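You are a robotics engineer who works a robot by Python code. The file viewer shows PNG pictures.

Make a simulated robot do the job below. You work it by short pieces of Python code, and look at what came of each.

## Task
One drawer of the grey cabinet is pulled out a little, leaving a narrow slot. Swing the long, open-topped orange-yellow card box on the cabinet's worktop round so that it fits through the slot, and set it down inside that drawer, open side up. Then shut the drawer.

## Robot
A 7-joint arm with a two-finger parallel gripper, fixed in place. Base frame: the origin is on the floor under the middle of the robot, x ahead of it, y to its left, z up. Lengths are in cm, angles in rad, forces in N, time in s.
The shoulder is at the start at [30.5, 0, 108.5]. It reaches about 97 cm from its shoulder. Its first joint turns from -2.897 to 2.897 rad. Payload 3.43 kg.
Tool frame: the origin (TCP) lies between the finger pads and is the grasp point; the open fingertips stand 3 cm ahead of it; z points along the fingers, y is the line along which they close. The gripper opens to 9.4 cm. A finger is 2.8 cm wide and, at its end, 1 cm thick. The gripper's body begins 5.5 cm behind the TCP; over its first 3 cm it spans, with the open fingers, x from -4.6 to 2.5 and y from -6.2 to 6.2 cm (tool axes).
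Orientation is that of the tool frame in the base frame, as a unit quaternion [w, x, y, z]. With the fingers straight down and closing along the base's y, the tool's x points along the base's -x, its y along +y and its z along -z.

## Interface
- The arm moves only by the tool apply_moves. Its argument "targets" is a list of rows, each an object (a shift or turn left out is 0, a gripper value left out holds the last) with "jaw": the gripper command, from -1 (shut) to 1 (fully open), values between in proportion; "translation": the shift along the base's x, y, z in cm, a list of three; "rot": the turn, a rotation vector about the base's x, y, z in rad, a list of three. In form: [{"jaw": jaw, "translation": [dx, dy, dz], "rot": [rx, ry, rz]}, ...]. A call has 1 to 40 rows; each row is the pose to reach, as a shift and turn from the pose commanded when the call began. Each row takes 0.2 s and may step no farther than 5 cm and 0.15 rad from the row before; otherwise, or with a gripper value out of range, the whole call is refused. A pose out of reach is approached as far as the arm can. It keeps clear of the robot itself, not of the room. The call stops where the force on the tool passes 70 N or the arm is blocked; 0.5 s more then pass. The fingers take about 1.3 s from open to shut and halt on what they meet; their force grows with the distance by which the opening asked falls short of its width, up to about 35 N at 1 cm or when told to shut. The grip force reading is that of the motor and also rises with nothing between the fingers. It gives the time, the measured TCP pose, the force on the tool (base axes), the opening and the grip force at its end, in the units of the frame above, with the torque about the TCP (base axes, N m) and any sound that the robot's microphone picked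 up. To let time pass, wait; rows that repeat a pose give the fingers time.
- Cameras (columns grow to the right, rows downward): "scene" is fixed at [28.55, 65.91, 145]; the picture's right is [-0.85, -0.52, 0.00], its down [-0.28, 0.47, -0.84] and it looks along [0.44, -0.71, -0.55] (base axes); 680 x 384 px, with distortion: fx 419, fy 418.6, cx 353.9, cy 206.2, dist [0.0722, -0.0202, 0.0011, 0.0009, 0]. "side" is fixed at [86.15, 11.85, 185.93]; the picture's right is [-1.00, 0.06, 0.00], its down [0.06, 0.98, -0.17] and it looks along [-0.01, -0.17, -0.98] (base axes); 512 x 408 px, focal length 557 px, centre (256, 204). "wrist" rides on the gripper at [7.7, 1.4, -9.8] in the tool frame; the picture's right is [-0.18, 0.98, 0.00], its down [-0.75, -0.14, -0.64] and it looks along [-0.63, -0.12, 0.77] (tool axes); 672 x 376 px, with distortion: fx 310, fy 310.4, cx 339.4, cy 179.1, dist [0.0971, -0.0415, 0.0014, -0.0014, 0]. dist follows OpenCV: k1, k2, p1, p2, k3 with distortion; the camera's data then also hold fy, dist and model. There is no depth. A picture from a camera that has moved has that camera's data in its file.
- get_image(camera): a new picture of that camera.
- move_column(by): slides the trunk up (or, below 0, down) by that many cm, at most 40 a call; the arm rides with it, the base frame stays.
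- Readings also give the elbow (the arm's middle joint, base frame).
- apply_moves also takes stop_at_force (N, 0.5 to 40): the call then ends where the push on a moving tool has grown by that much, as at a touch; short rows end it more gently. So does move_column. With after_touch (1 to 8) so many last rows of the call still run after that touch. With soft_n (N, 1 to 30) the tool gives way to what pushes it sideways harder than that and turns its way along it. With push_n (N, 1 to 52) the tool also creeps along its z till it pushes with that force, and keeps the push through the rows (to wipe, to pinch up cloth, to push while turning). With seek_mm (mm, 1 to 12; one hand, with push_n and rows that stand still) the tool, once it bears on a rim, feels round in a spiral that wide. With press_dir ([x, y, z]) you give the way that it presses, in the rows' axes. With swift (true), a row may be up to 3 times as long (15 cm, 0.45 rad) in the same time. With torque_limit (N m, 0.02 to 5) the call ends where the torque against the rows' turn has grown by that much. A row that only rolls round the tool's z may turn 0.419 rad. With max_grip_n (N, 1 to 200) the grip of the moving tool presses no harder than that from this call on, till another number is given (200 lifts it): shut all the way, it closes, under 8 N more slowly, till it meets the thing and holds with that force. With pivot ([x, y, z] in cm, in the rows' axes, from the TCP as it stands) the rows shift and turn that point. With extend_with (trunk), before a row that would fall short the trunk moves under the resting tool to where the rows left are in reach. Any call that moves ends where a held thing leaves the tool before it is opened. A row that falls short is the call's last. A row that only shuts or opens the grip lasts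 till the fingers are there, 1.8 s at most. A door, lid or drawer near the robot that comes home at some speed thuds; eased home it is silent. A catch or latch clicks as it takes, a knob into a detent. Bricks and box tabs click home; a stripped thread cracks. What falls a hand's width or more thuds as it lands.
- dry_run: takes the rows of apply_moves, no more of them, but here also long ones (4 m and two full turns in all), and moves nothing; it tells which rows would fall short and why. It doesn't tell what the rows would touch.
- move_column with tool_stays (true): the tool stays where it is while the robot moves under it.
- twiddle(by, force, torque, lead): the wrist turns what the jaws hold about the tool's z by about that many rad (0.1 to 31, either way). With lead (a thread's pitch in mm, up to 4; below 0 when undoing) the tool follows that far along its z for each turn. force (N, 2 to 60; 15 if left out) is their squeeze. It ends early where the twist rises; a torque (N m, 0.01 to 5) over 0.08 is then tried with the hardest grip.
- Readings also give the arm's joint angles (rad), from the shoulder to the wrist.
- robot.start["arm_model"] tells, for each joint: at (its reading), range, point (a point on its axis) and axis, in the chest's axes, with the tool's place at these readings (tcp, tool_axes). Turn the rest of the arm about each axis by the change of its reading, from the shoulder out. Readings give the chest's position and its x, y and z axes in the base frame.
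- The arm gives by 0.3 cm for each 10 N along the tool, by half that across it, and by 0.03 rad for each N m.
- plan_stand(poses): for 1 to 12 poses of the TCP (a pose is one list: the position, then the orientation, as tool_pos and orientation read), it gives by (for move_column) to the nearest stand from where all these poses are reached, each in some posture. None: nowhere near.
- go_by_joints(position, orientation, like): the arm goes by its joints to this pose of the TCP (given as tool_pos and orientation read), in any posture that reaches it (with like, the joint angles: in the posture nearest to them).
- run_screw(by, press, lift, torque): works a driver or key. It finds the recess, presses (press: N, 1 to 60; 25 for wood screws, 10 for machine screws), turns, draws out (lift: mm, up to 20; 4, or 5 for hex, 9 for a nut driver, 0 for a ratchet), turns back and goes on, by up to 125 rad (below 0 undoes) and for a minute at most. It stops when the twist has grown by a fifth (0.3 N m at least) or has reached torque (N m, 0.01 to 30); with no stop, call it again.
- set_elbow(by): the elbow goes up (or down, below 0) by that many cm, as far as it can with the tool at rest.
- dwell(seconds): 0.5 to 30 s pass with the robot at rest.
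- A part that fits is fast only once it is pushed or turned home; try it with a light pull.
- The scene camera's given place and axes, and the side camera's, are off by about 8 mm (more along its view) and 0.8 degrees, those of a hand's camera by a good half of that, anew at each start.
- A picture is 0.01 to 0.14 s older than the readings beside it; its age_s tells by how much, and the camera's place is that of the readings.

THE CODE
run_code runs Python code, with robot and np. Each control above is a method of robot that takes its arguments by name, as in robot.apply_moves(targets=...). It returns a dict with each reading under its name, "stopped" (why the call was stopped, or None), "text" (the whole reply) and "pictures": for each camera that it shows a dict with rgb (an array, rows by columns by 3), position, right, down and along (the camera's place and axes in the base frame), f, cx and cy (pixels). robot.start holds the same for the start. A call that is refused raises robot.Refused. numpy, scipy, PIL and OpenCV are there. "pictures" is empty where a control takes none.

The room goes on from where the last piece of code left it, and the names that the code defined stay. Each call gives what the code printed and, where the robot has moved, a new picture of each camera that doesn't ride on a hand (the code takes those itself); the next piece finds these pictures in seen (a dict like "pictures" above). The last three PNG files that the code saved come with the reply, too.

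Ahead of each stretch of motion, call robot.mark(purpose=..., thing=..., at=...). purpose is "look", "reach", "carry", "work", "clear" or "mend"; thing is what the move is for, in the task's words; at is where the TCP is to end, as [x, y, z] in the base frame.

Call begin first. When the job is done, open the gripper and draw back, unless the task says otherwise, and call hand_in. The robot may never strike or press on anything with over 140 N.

Request:
begin()

```text
The code runs in /workdir/runs/start0.
t: 0.0
tool_pos: [64.55, 26.41, 121.06]
orientation: [-0.001, 0.001, 1.0, 0.0]
wrist_force: [0.9, 0.6, -0.4]
moment: [0.02, 0.01, -0.03]
gripper_width: 9.39
grip_force: 0.1
joint angles: [0.255, 1.965, -1.025, 1.773, 2.108, -1.974, 1.745]
elbow: [66.54, -5.81, 125.89]
trunk travel left (down, up): [-20.0, 29.0]
chest position: [30.65, -0.01, 108.35]
chest axes: [[1.0, 0.0002, -0.0016], [-0.0002, 1.0, -0.0004], [0.0016, 0.0004, 1.0]]
at 0 s; pictures: scene, side
```

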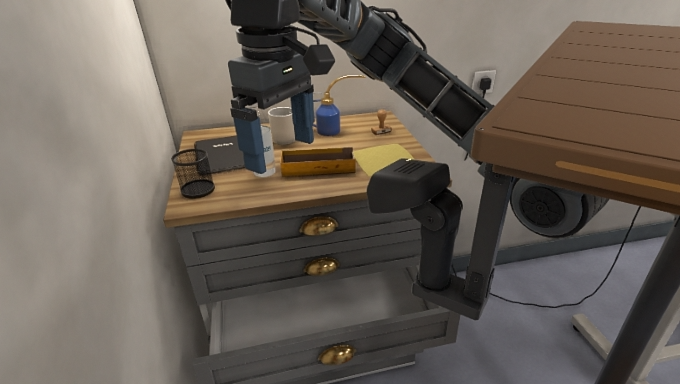

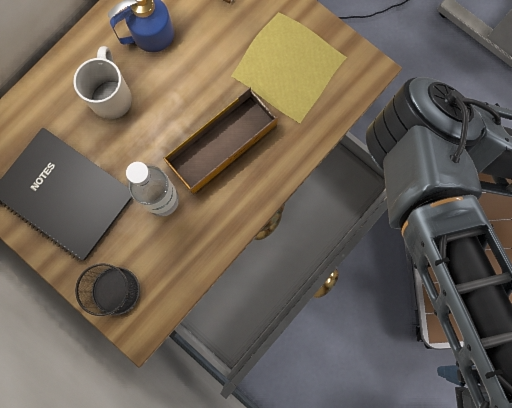

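```python
import numpy as np, cv2
from PIL import Image
print(robot.start.keys())
print(robot.start['text'])
print(robot.start['arm_model'])
P=robot.start['pictures']
for k,v in P.items():
    print(k,{a:b for a,b in v.items() if a!='rgb'})
w=robot.get_image(camera='wrist')
print(w.keys()); 
for k,v in w['pictures'].items():
    print(k,{a:b for a,b in v.items() if a!='rgb'})
def save(rgb,name,s=2,crop=None):
    im=Image.fromarray(np.asarray(rgb).astype(np.uint8))
    if crop: im=im.crop(crop)
    im=im.resize((int(im.width*s),int(im.height*s)),Image.LANCZOS); im.save(name)
save(P['scene']['rgb'],'scene0.png',2.5)
save(P['side']['rgb'],'side0.png',3)
save(w['pictures']['wrist']['rgb'],'wrist0.png',2)
```

```text
dict_keys(['stopped', 'text', 't', 'tool_pos', 'orientation', 'wrist_force', 'moment', 'gripper_width', 'grip_force', 'joint angles', 'elbow', 'trunk travel left (down, up)', 'chest position', 'chest axes', 'pictures', 'arm_model'])
t: 0.0
tool_pos: [64.55, 26.41, 121.06]
orientation: [-0.001, 0.001, 1.0, 0.0]
wrist_force: [0.9, 0.6, -0.4]
moment: [0.02, 0.01, -0.03]
gripper_width: 9.39
grip_force: 0.1
joint angles: [0.255, 1.965, -1.025, 1.773, 2.108, -1.974, 1.745]
elbow: [66.54, -5.81, 125.89]
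trunk travel left (down, up): [-20.0, 29.0]
chest position: [30.65, -0.01, 108.35]
chest axes: [[1.0, 0.0002, -0.0016], [-0.0002, 1.0, -0.0004], [0.0016, 0.0004, 1.0]]
{'at': [0.25429, 1.96594, -1.02468, 1.7736, 2.10906, -1.97397, 1.74446], 'range': [[-2.86234, 2.86234], [-1.46608, 2.16421], [-2.56563, 2.56563], [0.03491, 2.56563], [-2.86234, 2.86234], [-2.00713, 2.00713], [-3.00197, 3.00197]], 'point': [[-0.19, -0.04, 10.13], [-0.17, -0.04, 0.13], [10.62, -2.85, 4.8], [35.87, -5.97, 17.57], [37.47, 4.18, 23.9], [33.6, 26.19, 33.42], [33.63, 26.19, 26.42]], 'axis': [[0.0016, 0.0004, -1.0], [-0.2516, -0.9678, -0.0008], [0.8926, -0.2323, 0.3863], [-0.4503, -0.4202, 0.7878], [-0.1595, 0.906, 0.392], [0.9851, 0.1717, 0.0039], [0.0039, 0.0003, -1.0]], 'slides': [False, False, False, False, False, False, False], 'tcp': [33.68, 26.2, 12.92], 'tool_axes': [[-1.0, 0.0011, -0.0039], [0.0011, 1.0, 0.0003], [0.0039, 0.0003, -1.0]]}
scene {'position': array([ 28.55,  65.91, 145.  ]), 'right': array([-0.854 , -0.5202,  0.    ]), 'down': array([-0.2848,  0.4675, -0.8368]), 'along': array([ 0.4354, -0.7147, -0.5475]), 'f': 419.0, 'cx': 353.9, 'cy': 206.2, 'fy': 418.6, 'dist': array([ 0.0722, -0.0202,  0.0011,  0.0009,  0.    ]), 'model': 'radial', 'age_s': 0.121}
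wrist {'position': array([ 56.81,  27.82, 130.92]), 'right': array([1.835e-01, 9.830e-01, 3.000e-04]), 'down': array([ 0.7529, -0.1407,  0.6428]), 'along': array([ 0.6319, -0.1177, -0.766 ]), 'f': 310.0, 'cx': 339.4, 'cy': 179.1, 'fy': 310.4, 'dist': array([ 0.0971, -0.0415,  0.0014, -0.0014,  0.    ]), 'model': 'radial', 'age_s': 0.121}
side {'position': array([ 86.15,  11.85, 185.93]), 'right': array([-0.9981,  0.0623,  0.    ]), 'down': array([ 0.0614,  0.9827, -0.175 ]), 'along': array([-0.0109, -0.1747, -0.9846]), 'f': 557.0, 'cx': 256.0, 'cy': 204.0, 'age_s': 0.14}
dict_keys(['stopped', 'text', 'taken', 'pictures'])
wrist {'position': array([ 56.81,  27.82, 130.92]), 'right': array([1.835e-01, 9.830e-01, 3.000e-04]), 'down': array([ 0.7529, -0.1407,  0.6428]), 'along': array([ 0.6319, -0.1177, -0.766 ]), 'f': 310.0, 'cx': 339.4, 'cy': 179.1, 'fy': 310.4, 'dist': array([ 0.0971, -0.0415,  0.0014, -0.0014,  0.    ]), 'model': 'radial', 'age_s': 0.121}
at 0 s; pictures: scene0.png, side0.png, wrist0.png
```

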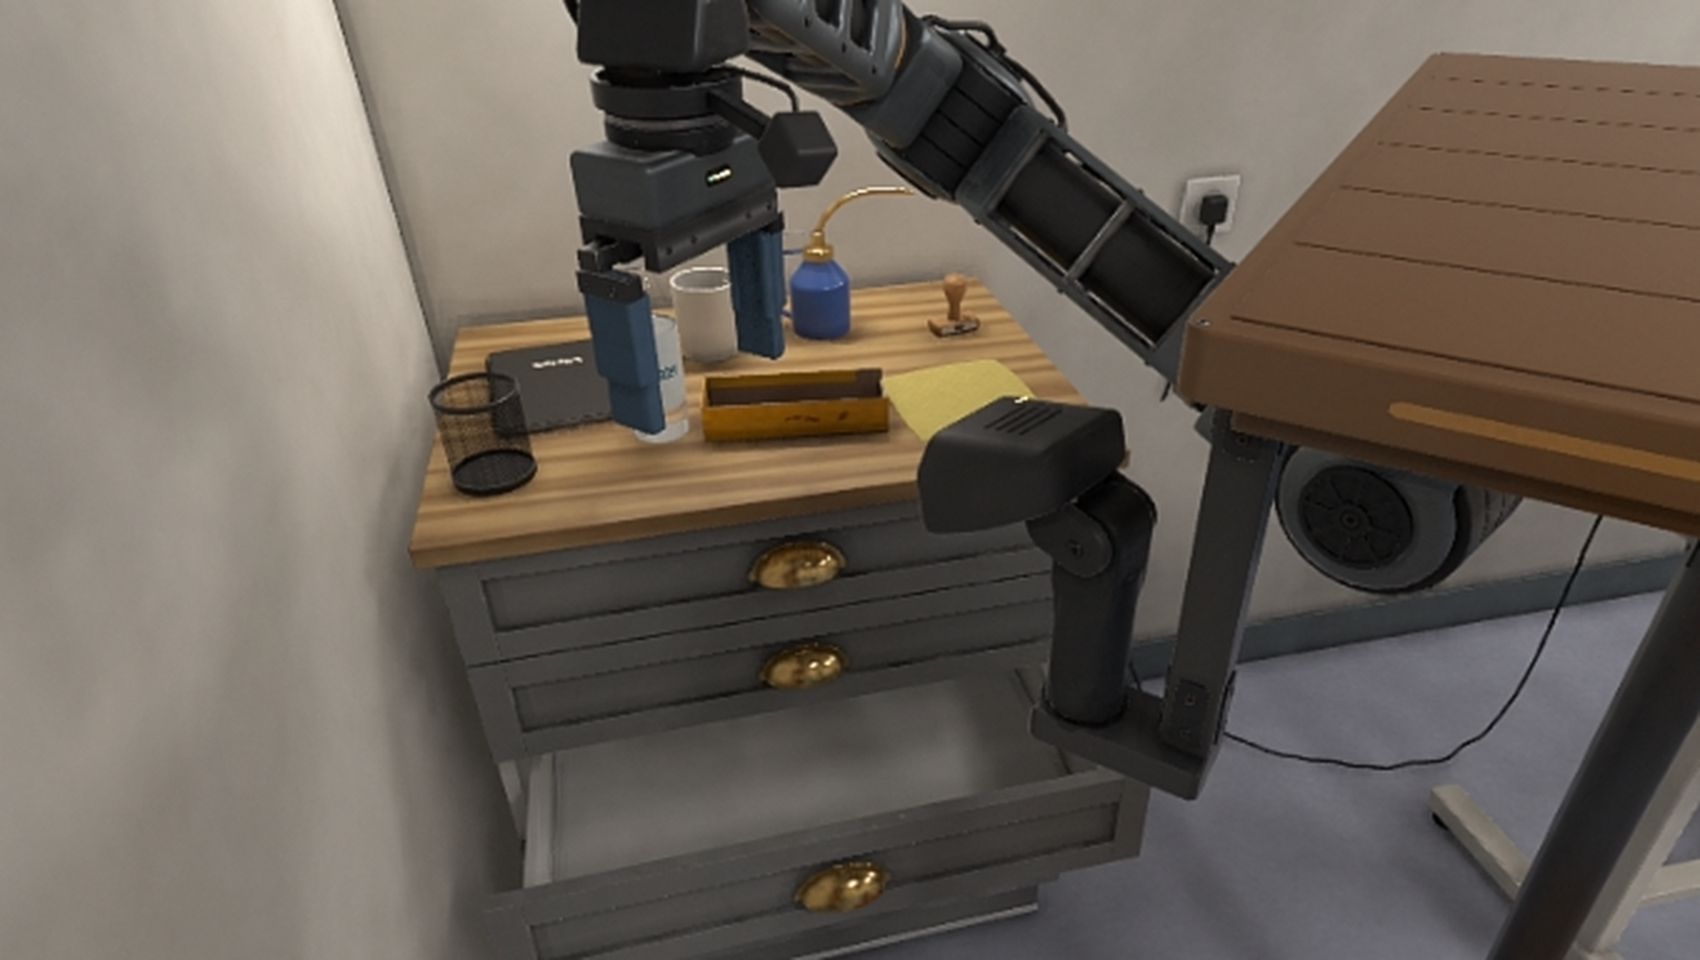

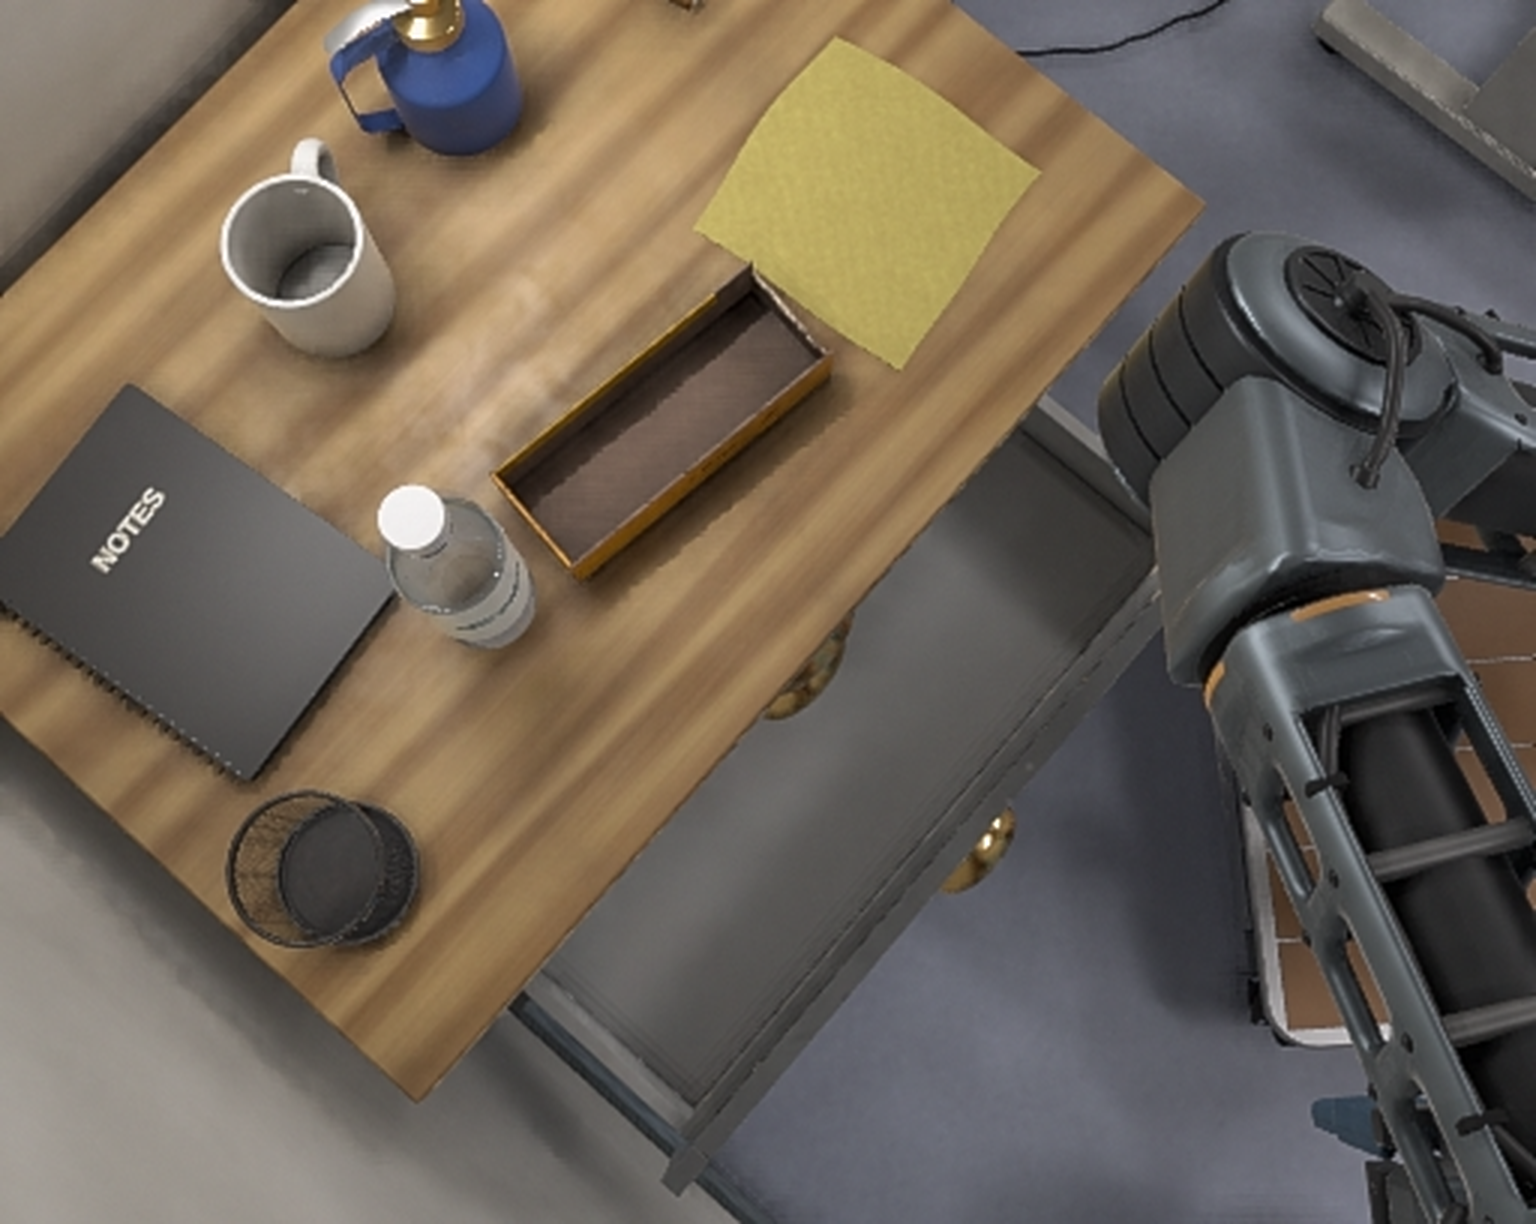

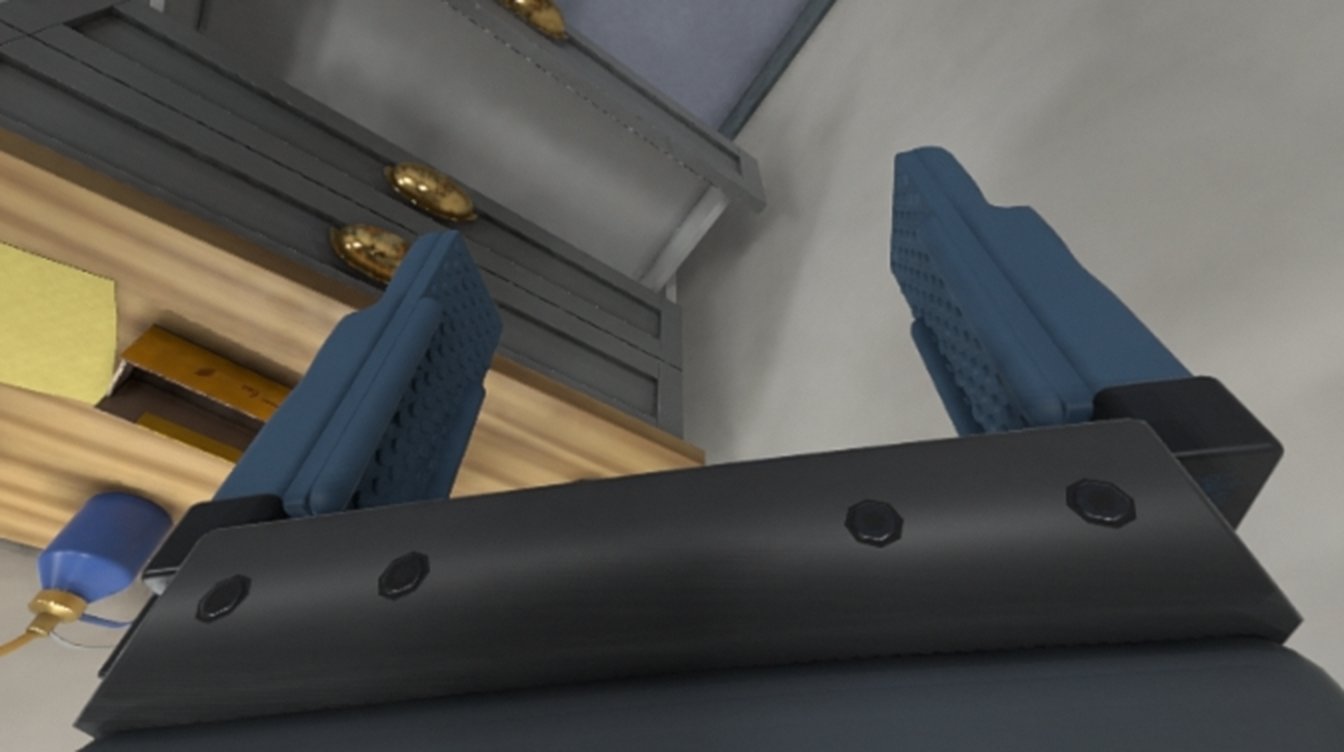

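```python
from PIL import ImageDraw
C0=dict(P); C0['wrist']=w['pictures']['wrist']
def KD(c):
    K=np.array([[c['f'],0,c['cx']],[0,c.get('fy',c['f']),c['cy']],[0,0,1.]])
    D=np.array(c.get('dist',np.zeros(5)),float)
    return K,D
def Rc(c):
    R=np.array([c['right'],c['down'],c['along']],float)
    U,_,Vt=np.linalg.svd(R); return U@Vt
def ray(c,u,v):
    K,D=KD(c)
    p=cv2.undistortPointsIter(np.array([[[u,v]]],float),K,D,None,None,(3,100,1e-9))[0,0]
    d=Rc(c).T@np.array([p[0],p[1],1.]); return np.array(c['position'],float),d/np.linalg.norm(d)
def proj(c,X):
    K,D=KD(c); X=np.atleast_2d(np.array(X,float))
    Y=(X-c['position'])@Rc(c).T
    p,_=cv2.projectPoints(Y,np.zeros(3),np.zeros(3),K,D); return p[:,0,:]
def onz(c,u,v,z):
    o,d=ray(c,u,v); return o+d*(z-o[2])/d[2]
def tri(obs):
    A=np.zeros((3,3));b=np.zeros(3)
    rs=[ray(c,u,v) for c,u,v in obs]
    for o,d in rs:
        M=np.eye(3)-np.outer(d,d);A+=M;b+=M@o
    X=np.linalg.solve(A,b)
    return X,[np.linalg.norm(np.cross(X-o,d)) for o,d in rs]
def zoom(c,crop,s,name,step=10,pts=None,gamma=1.0,lines=None):
    rgb=np.asarray(c['rgb']).astype(float)
    rgb=(255*(rgb/255)**gamma).astype(np.uint8)
    im=Image.fromarray(rgb).crop(crop); im=im.resize((im.width*s,im.height*s),Image.BICUBIC)
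    d=ImageDraw.Draw(im)
    x0,y0,x1,y1=crop
    for x in range((x0//step+1)*step,x1,step):
        X=(x-x0+.5)*s; d.line([X,0,X,8],fill=(255,0,0)); d.text((X+2,8),str(x),fill=(255,0,0))
    for y in range((y0//step+1)*step,y1,step):
        Y=(y-y0+.5)*s; d.line([0,Y,8,Y],fill=(255,0,0)); d.text((10,Y-5),str(y),fill=(255,0,0))
    if pts is not None:
        for u,v in pts:
            X=(u-x0+.5)*s;Y=(v-y0+.5)*s; d.ellipse([X-3,Y-3,X+3,Y+3],outline=(0,255,0))
    if lines is not None:
        for L in lines:
            d.line([((u-x0+.5)*s,(v-y0+.5)*s) for u,v in L],fill=(0,255,255))
    im.save(name)
zoom(C0['scene'],(260,130,380,200),12,'a.png')
zoom(C0['side'],(150,70,300,210),8,'b.png')
zoom(C0['wrist'],(20,140,180,250),8,'c.png')
```

```text
at 0 s; pictures: a.png, b.png, c.png
```

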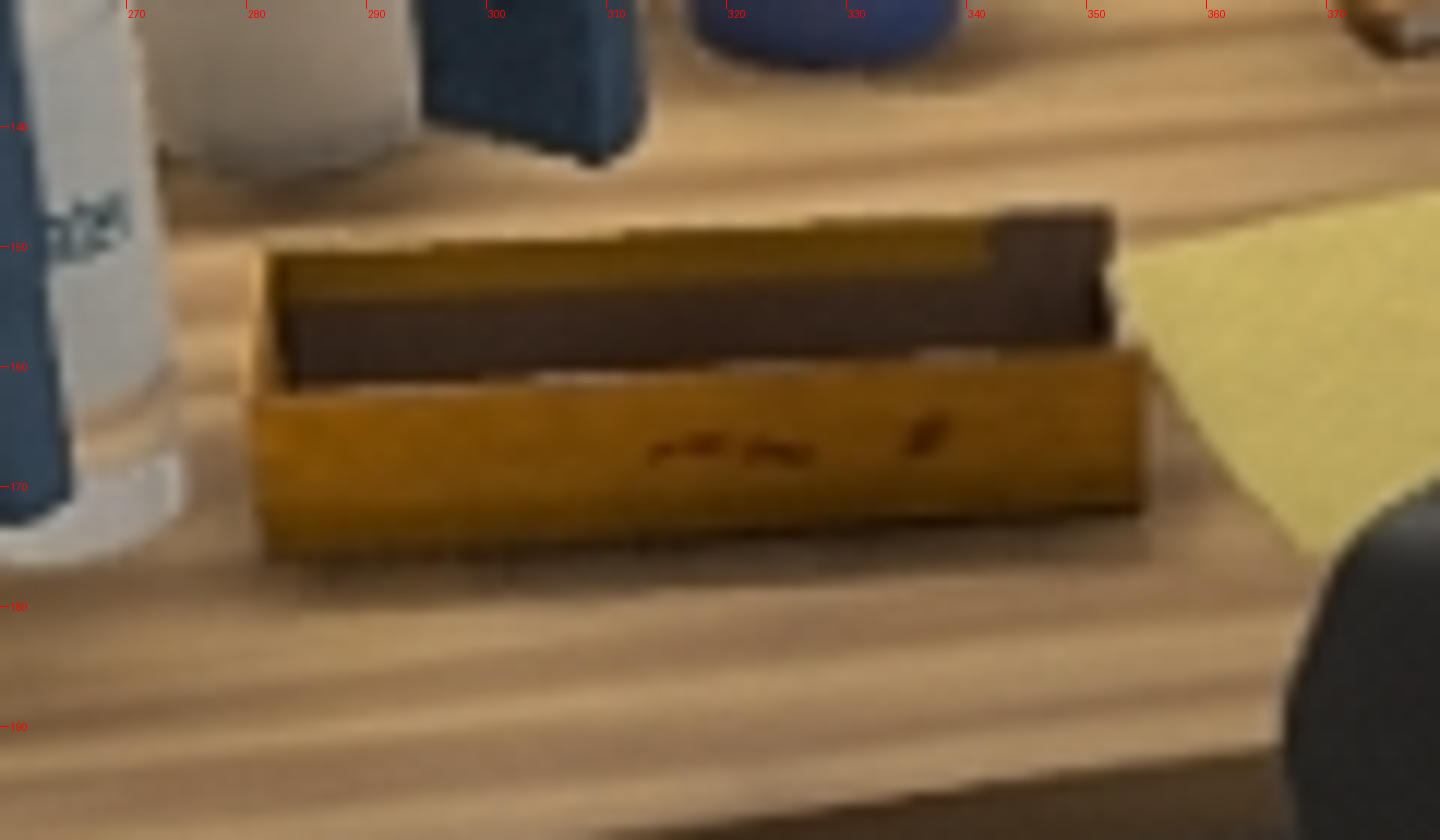

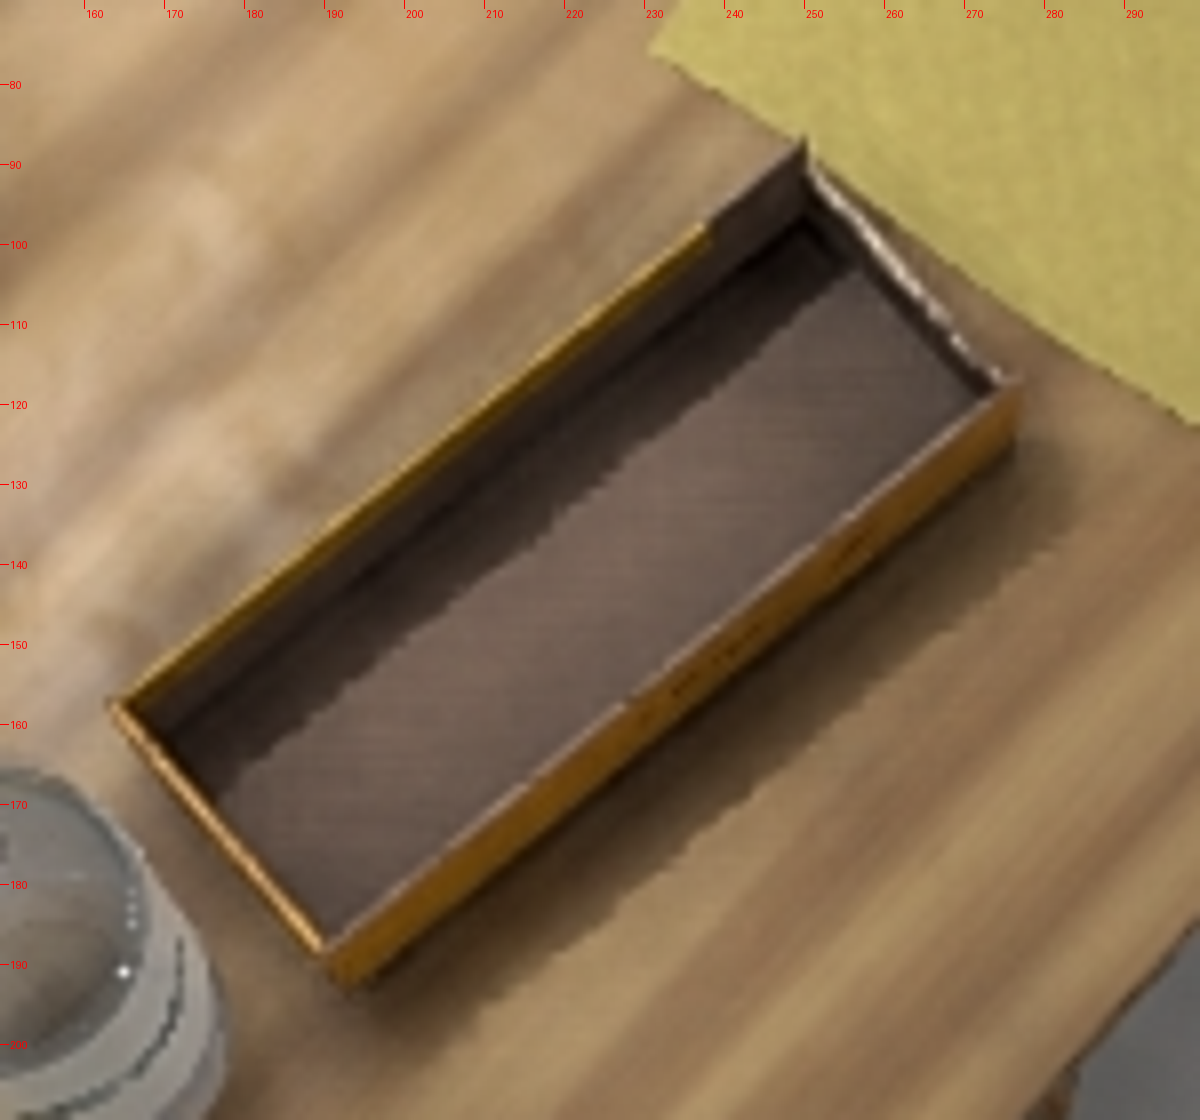

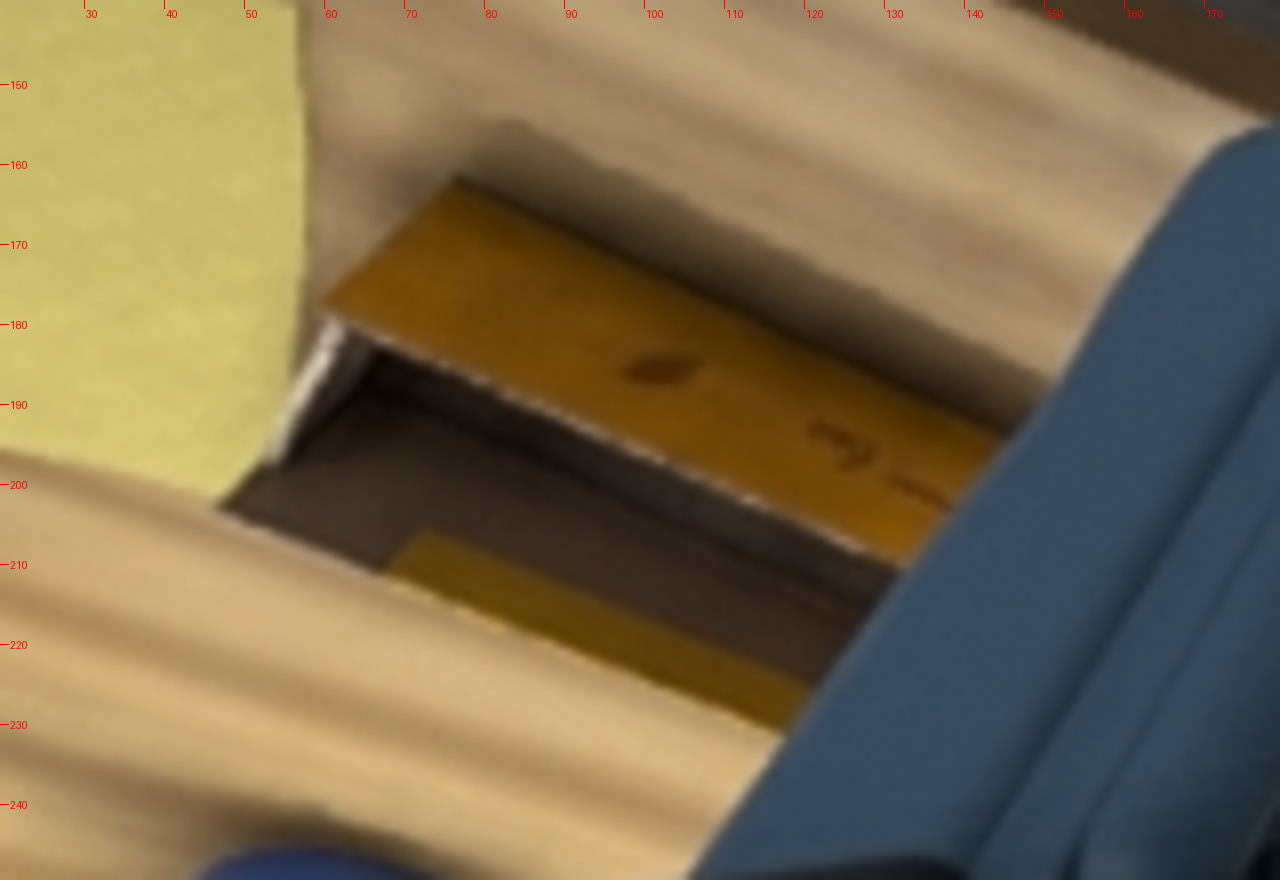

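```python
zoom(C0['scene'],(150,190,320,384),6,'a.png',gamma=0.7)
zoom(C0['side'],(120,290,280,408),8,'b.png',gamma=0.7)
zoom(C0['wrist'],(270,20,420,250),5,'c.png',gamma=0.7)
```

```text
at 0 s; pictures: a.png, b.png, c.png
```

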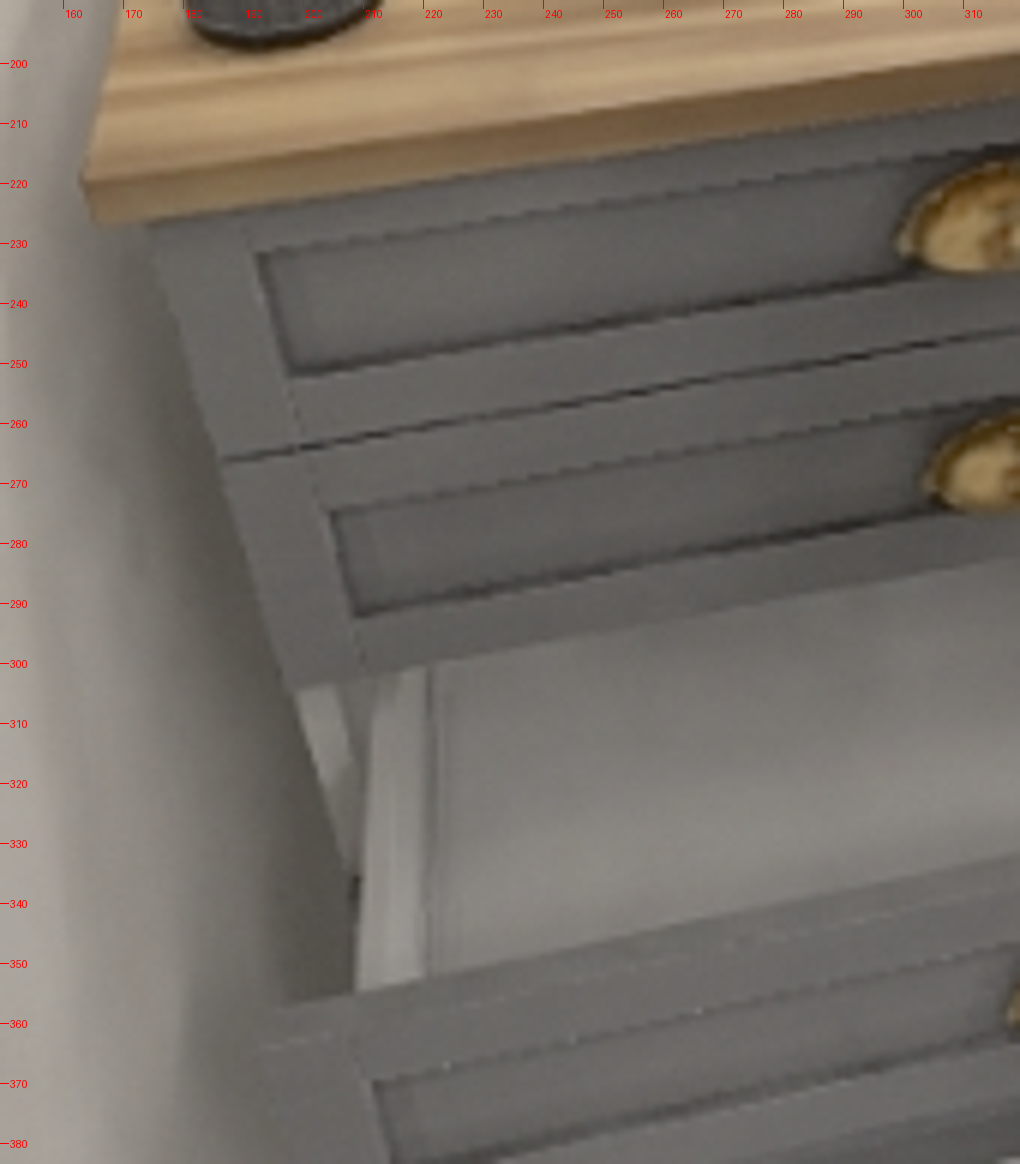

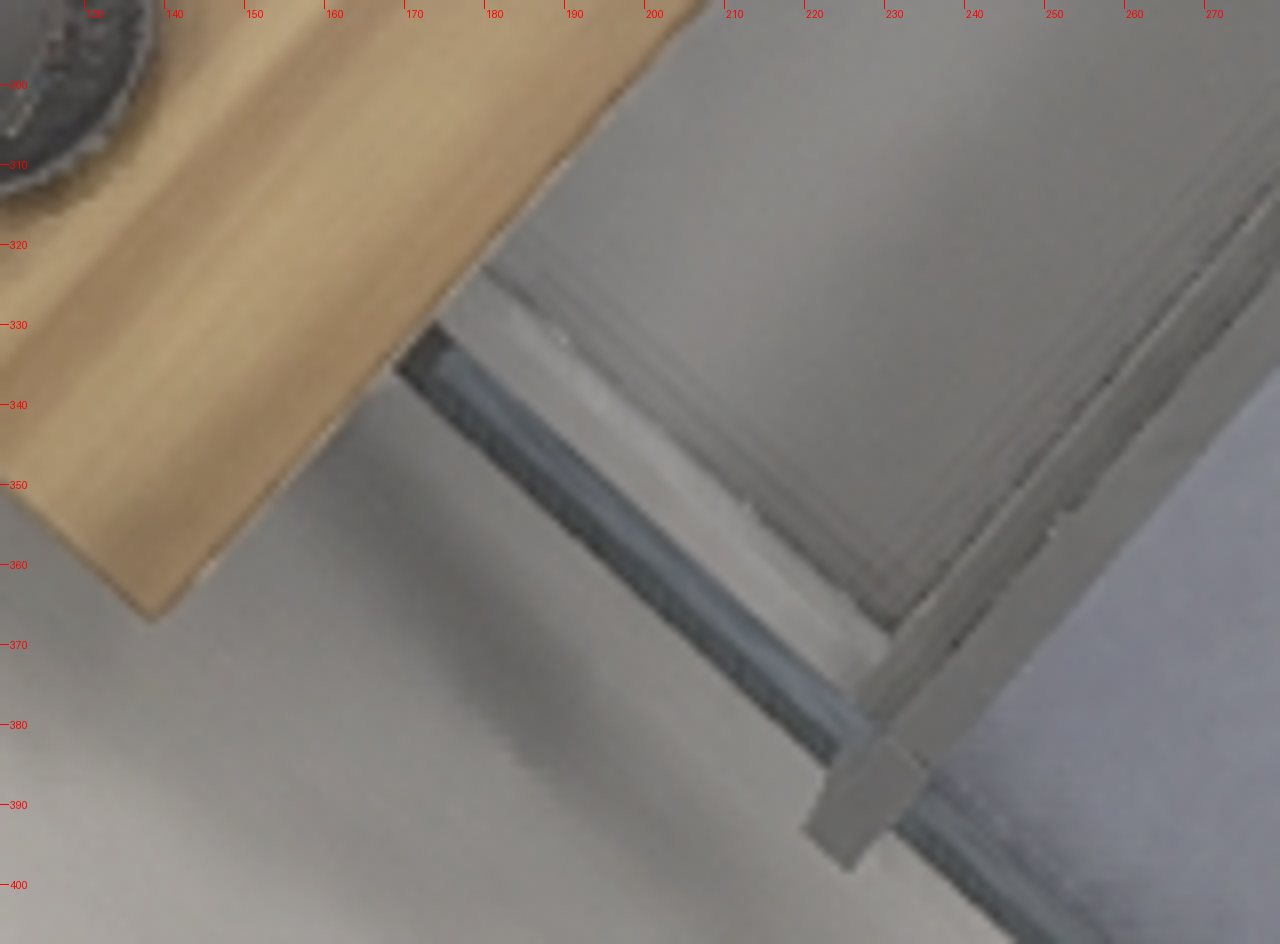

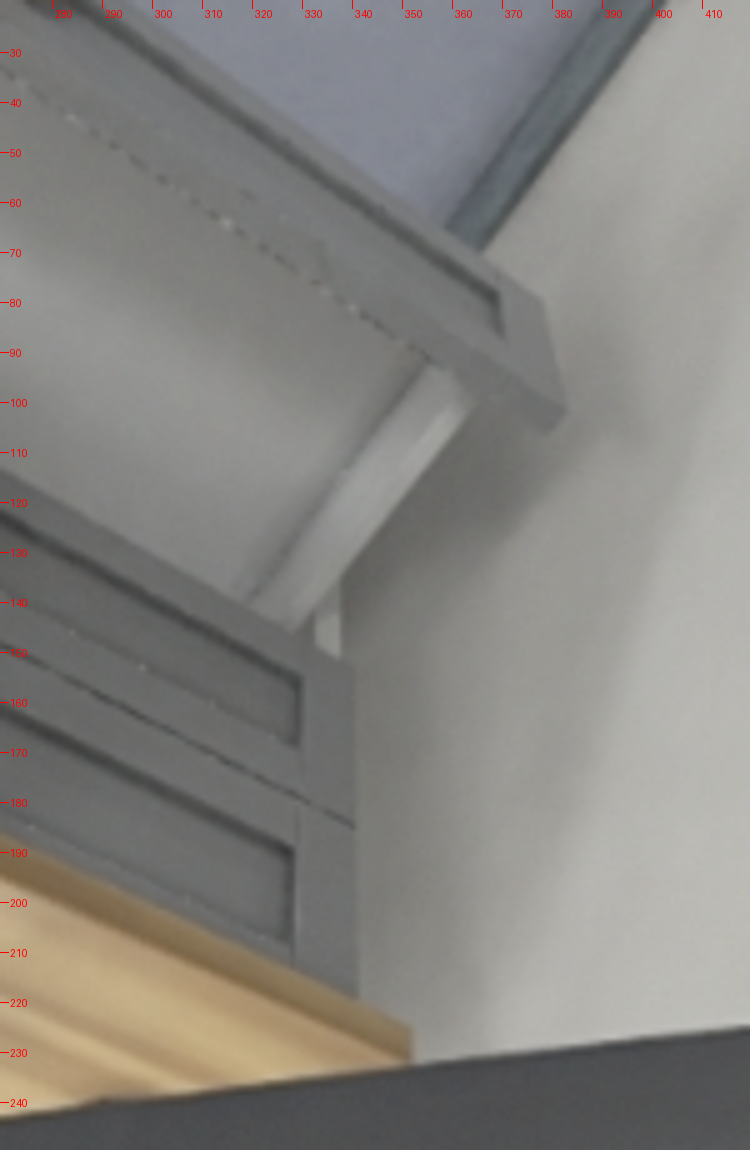

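```python
zoom(C0['scene'],(290,170,480,384),6,'a.png',gamma=0.7)
zoom(C0['side'],(240,50,420,310),5,'b.png',gamma=0.7)
zoom(C0['wrist'],(0,0,300,170),5,'c.png',gamma=0.7)
```

```text
at 0 s; pictures: a.png, b.png, c.png
```

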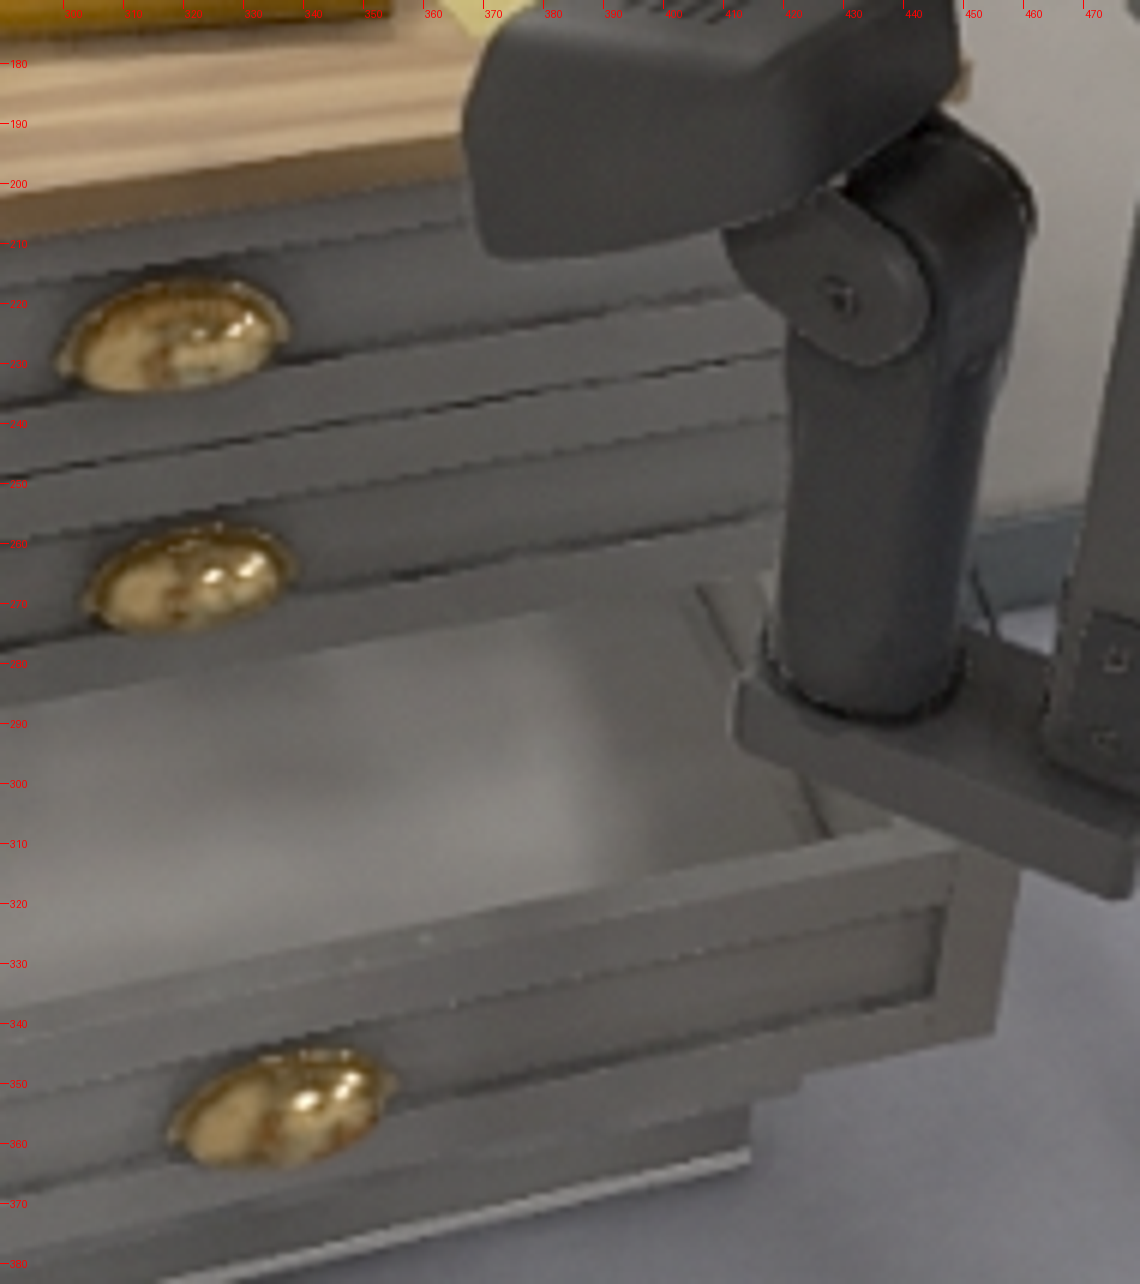

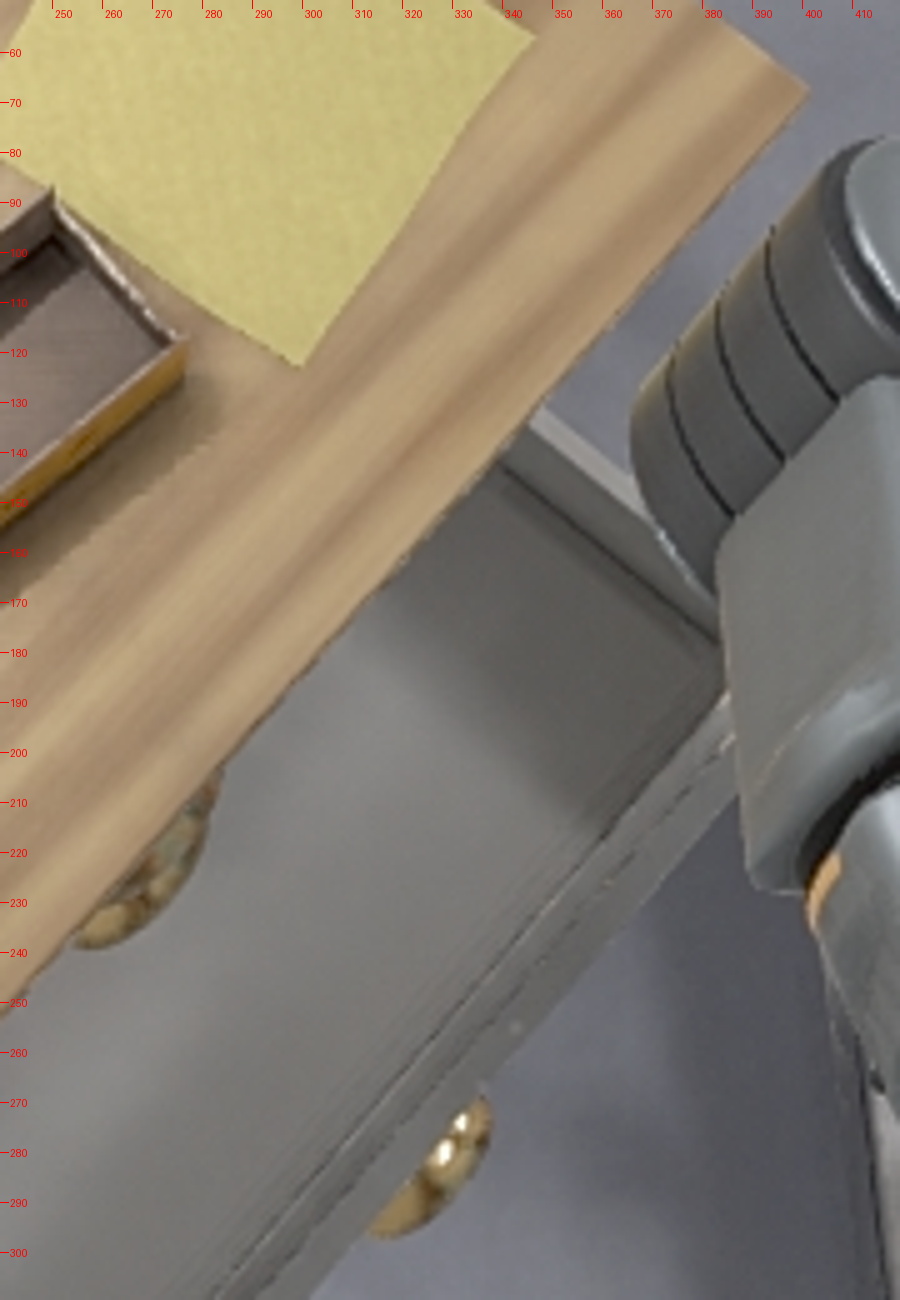

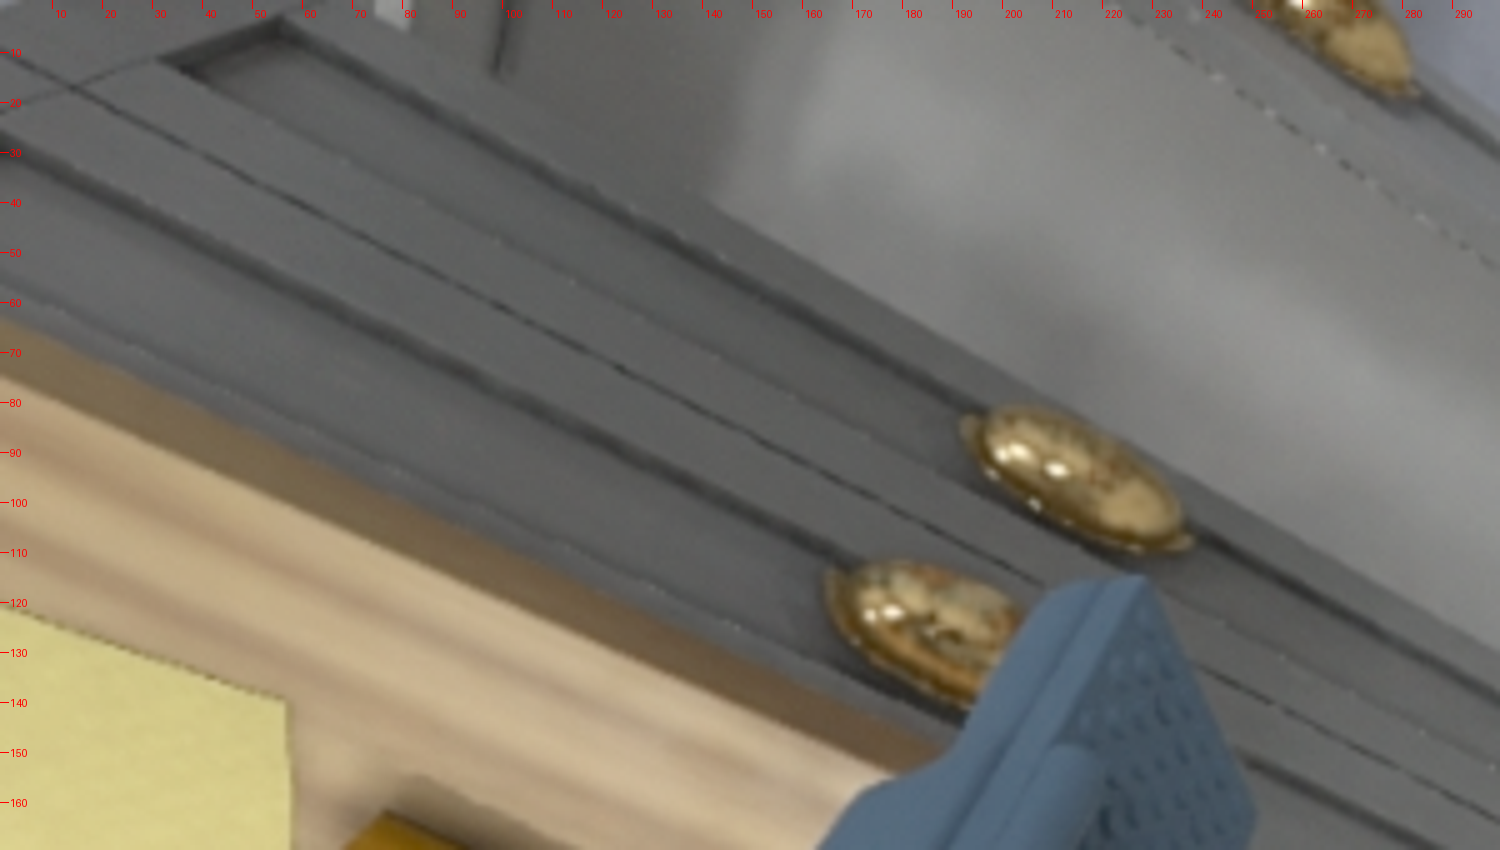

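```python
from scipy.optimize import least_squares
from scipy.spatial.transform import Rotation as Ro
np.set_printoptions(precision=2,suppress=True,linewidth=150)
obs={
'A':dict(scene=(281.0,150.3),side=(163.0,157.2)),
'B':dict(scene=(280.3,162.8),side=(190.0,189.0)),
'C':dict(scene=(355,158.3),side=(277.2,117.2),wrist=(59.5,177.5)),
'D':dict(scene=(352.2,146.6),side=(250,86.5),wrist=(46,203)),
'Bb':dict(scene=(281.6,176),side=(192.8,193.5)),
'Cb':dict(scene=(354.7,172.2),side=(276.5,125.5),wrist=(76.5,161.3)),
'WL':dict(scene=(163,219.5),side=(138.5,367.3),wrist=(352,232.5)),
'WLb':dict(scene=(165.5,226.8),wrist=(352,225)),
'WR':dict(scene=(451,180),side=(401.3,67.3)),
'cloth':dict(side=(299.7,122.8),wrist=(56.6,139.8)),
'DLo':dict(scene=(193,364.3),side=(225.5,398.4),wrist=(383,101.5)),
'DLi':dict(scene=(194,357.3),side=(219.7,393),wrist=(379,106.2)),
'd2bl':dict(scene=(198.3,304.5),wrist=(340.3,152.7)),
'd12l':dict(scene=(186,266.5),wrist=(340.6,185)),
'p2tl':dict(scene=(204,274.5),wrist=(330,169.5)),
'p2bl':dict(scene=(208.5,292.5),wrist=(330,154.5)),
'p1tl':dict(scene=(192,231.5),wrist=(328.5,209.5)),
'p1bl':dict(scene=(197.5,252.5),wrist=(328.5,188.5)),
'p3tl':dict(scene=(211.3,369.7),wrist=(370.3,87.5)),
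'h2l':dict(scene=(303,270.5),wrist=(238.3,108)),
'h2r':dict(scene=(339,264),wrist=(191.8,84)),
'h1r':dict(scene=(337.8,224),wrist=(165,114.5)),
'h3l':dict(scene=(317.3,359),wrist=(283.3,18)),
}
for k,o in obs.items():
    X,e=tri([(C0[c],*uv) for c,uv in o.items()]); print(k,X,np.array(e))
```

```text
A [100.31 -13.35  94.67] [0.02 0.02]
B [95.96 -7.67 94.48] [0.08 0.08]
C [ 80.23 -19.4   94.01] [0.8  0.31 0.9 ]
D [ 84.61 -25.29  93.96] [0.82 0.27 0.92]
Bb [95.95 -7.65 90.57] [0.05 0.05]
Cb [ 80.18 -19.24  90.02] [0.7  0.35 0.83]
WL [106.29  21.19  89.43] [0.48 0.13 0.57]
WLb [104.99  21.63  88.38] [0.42 0.42]
WR [ 56.89 -28.83  90.49] [0.27 0.27]
cloth [ 76.09 -20.04  88.4 ] [0.09 0.09]
DLo [93.68 31.77 59.23] [0.37 0.37 0.49]
DLi [94.78 30.56 59.46] [0.47 0.46 0.65]
d2bl [104.96  19.22  61.75] [0.21 0.21]
d12l [105.61  19.19  74.55] [0.33 0.33]
p2tl [102.43  17.13  71.83] [0.24 0.24]
p2bl [102.62  16.97  65.33] [0.28 0.28]
p1tl [102.85  17.04  85.05] [0.32 0.32]
p1bl [102.8   16.95  78.57] [0.43 0.43]
p3tl [89.97 29.5  57.59] [0.16 0.16]
h2l [84.3   0.5  68.85] [0.07 0.07]
h2r [77.61 -6.65 68.83] [0.07 0.07]
h1r [76.93 -5.55 83.22] [0.07 0.07]
h3l [72.08 12.34 54.05] [0.04 0.04]
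at 0 s; pictures: none, as the robot has not moved
```

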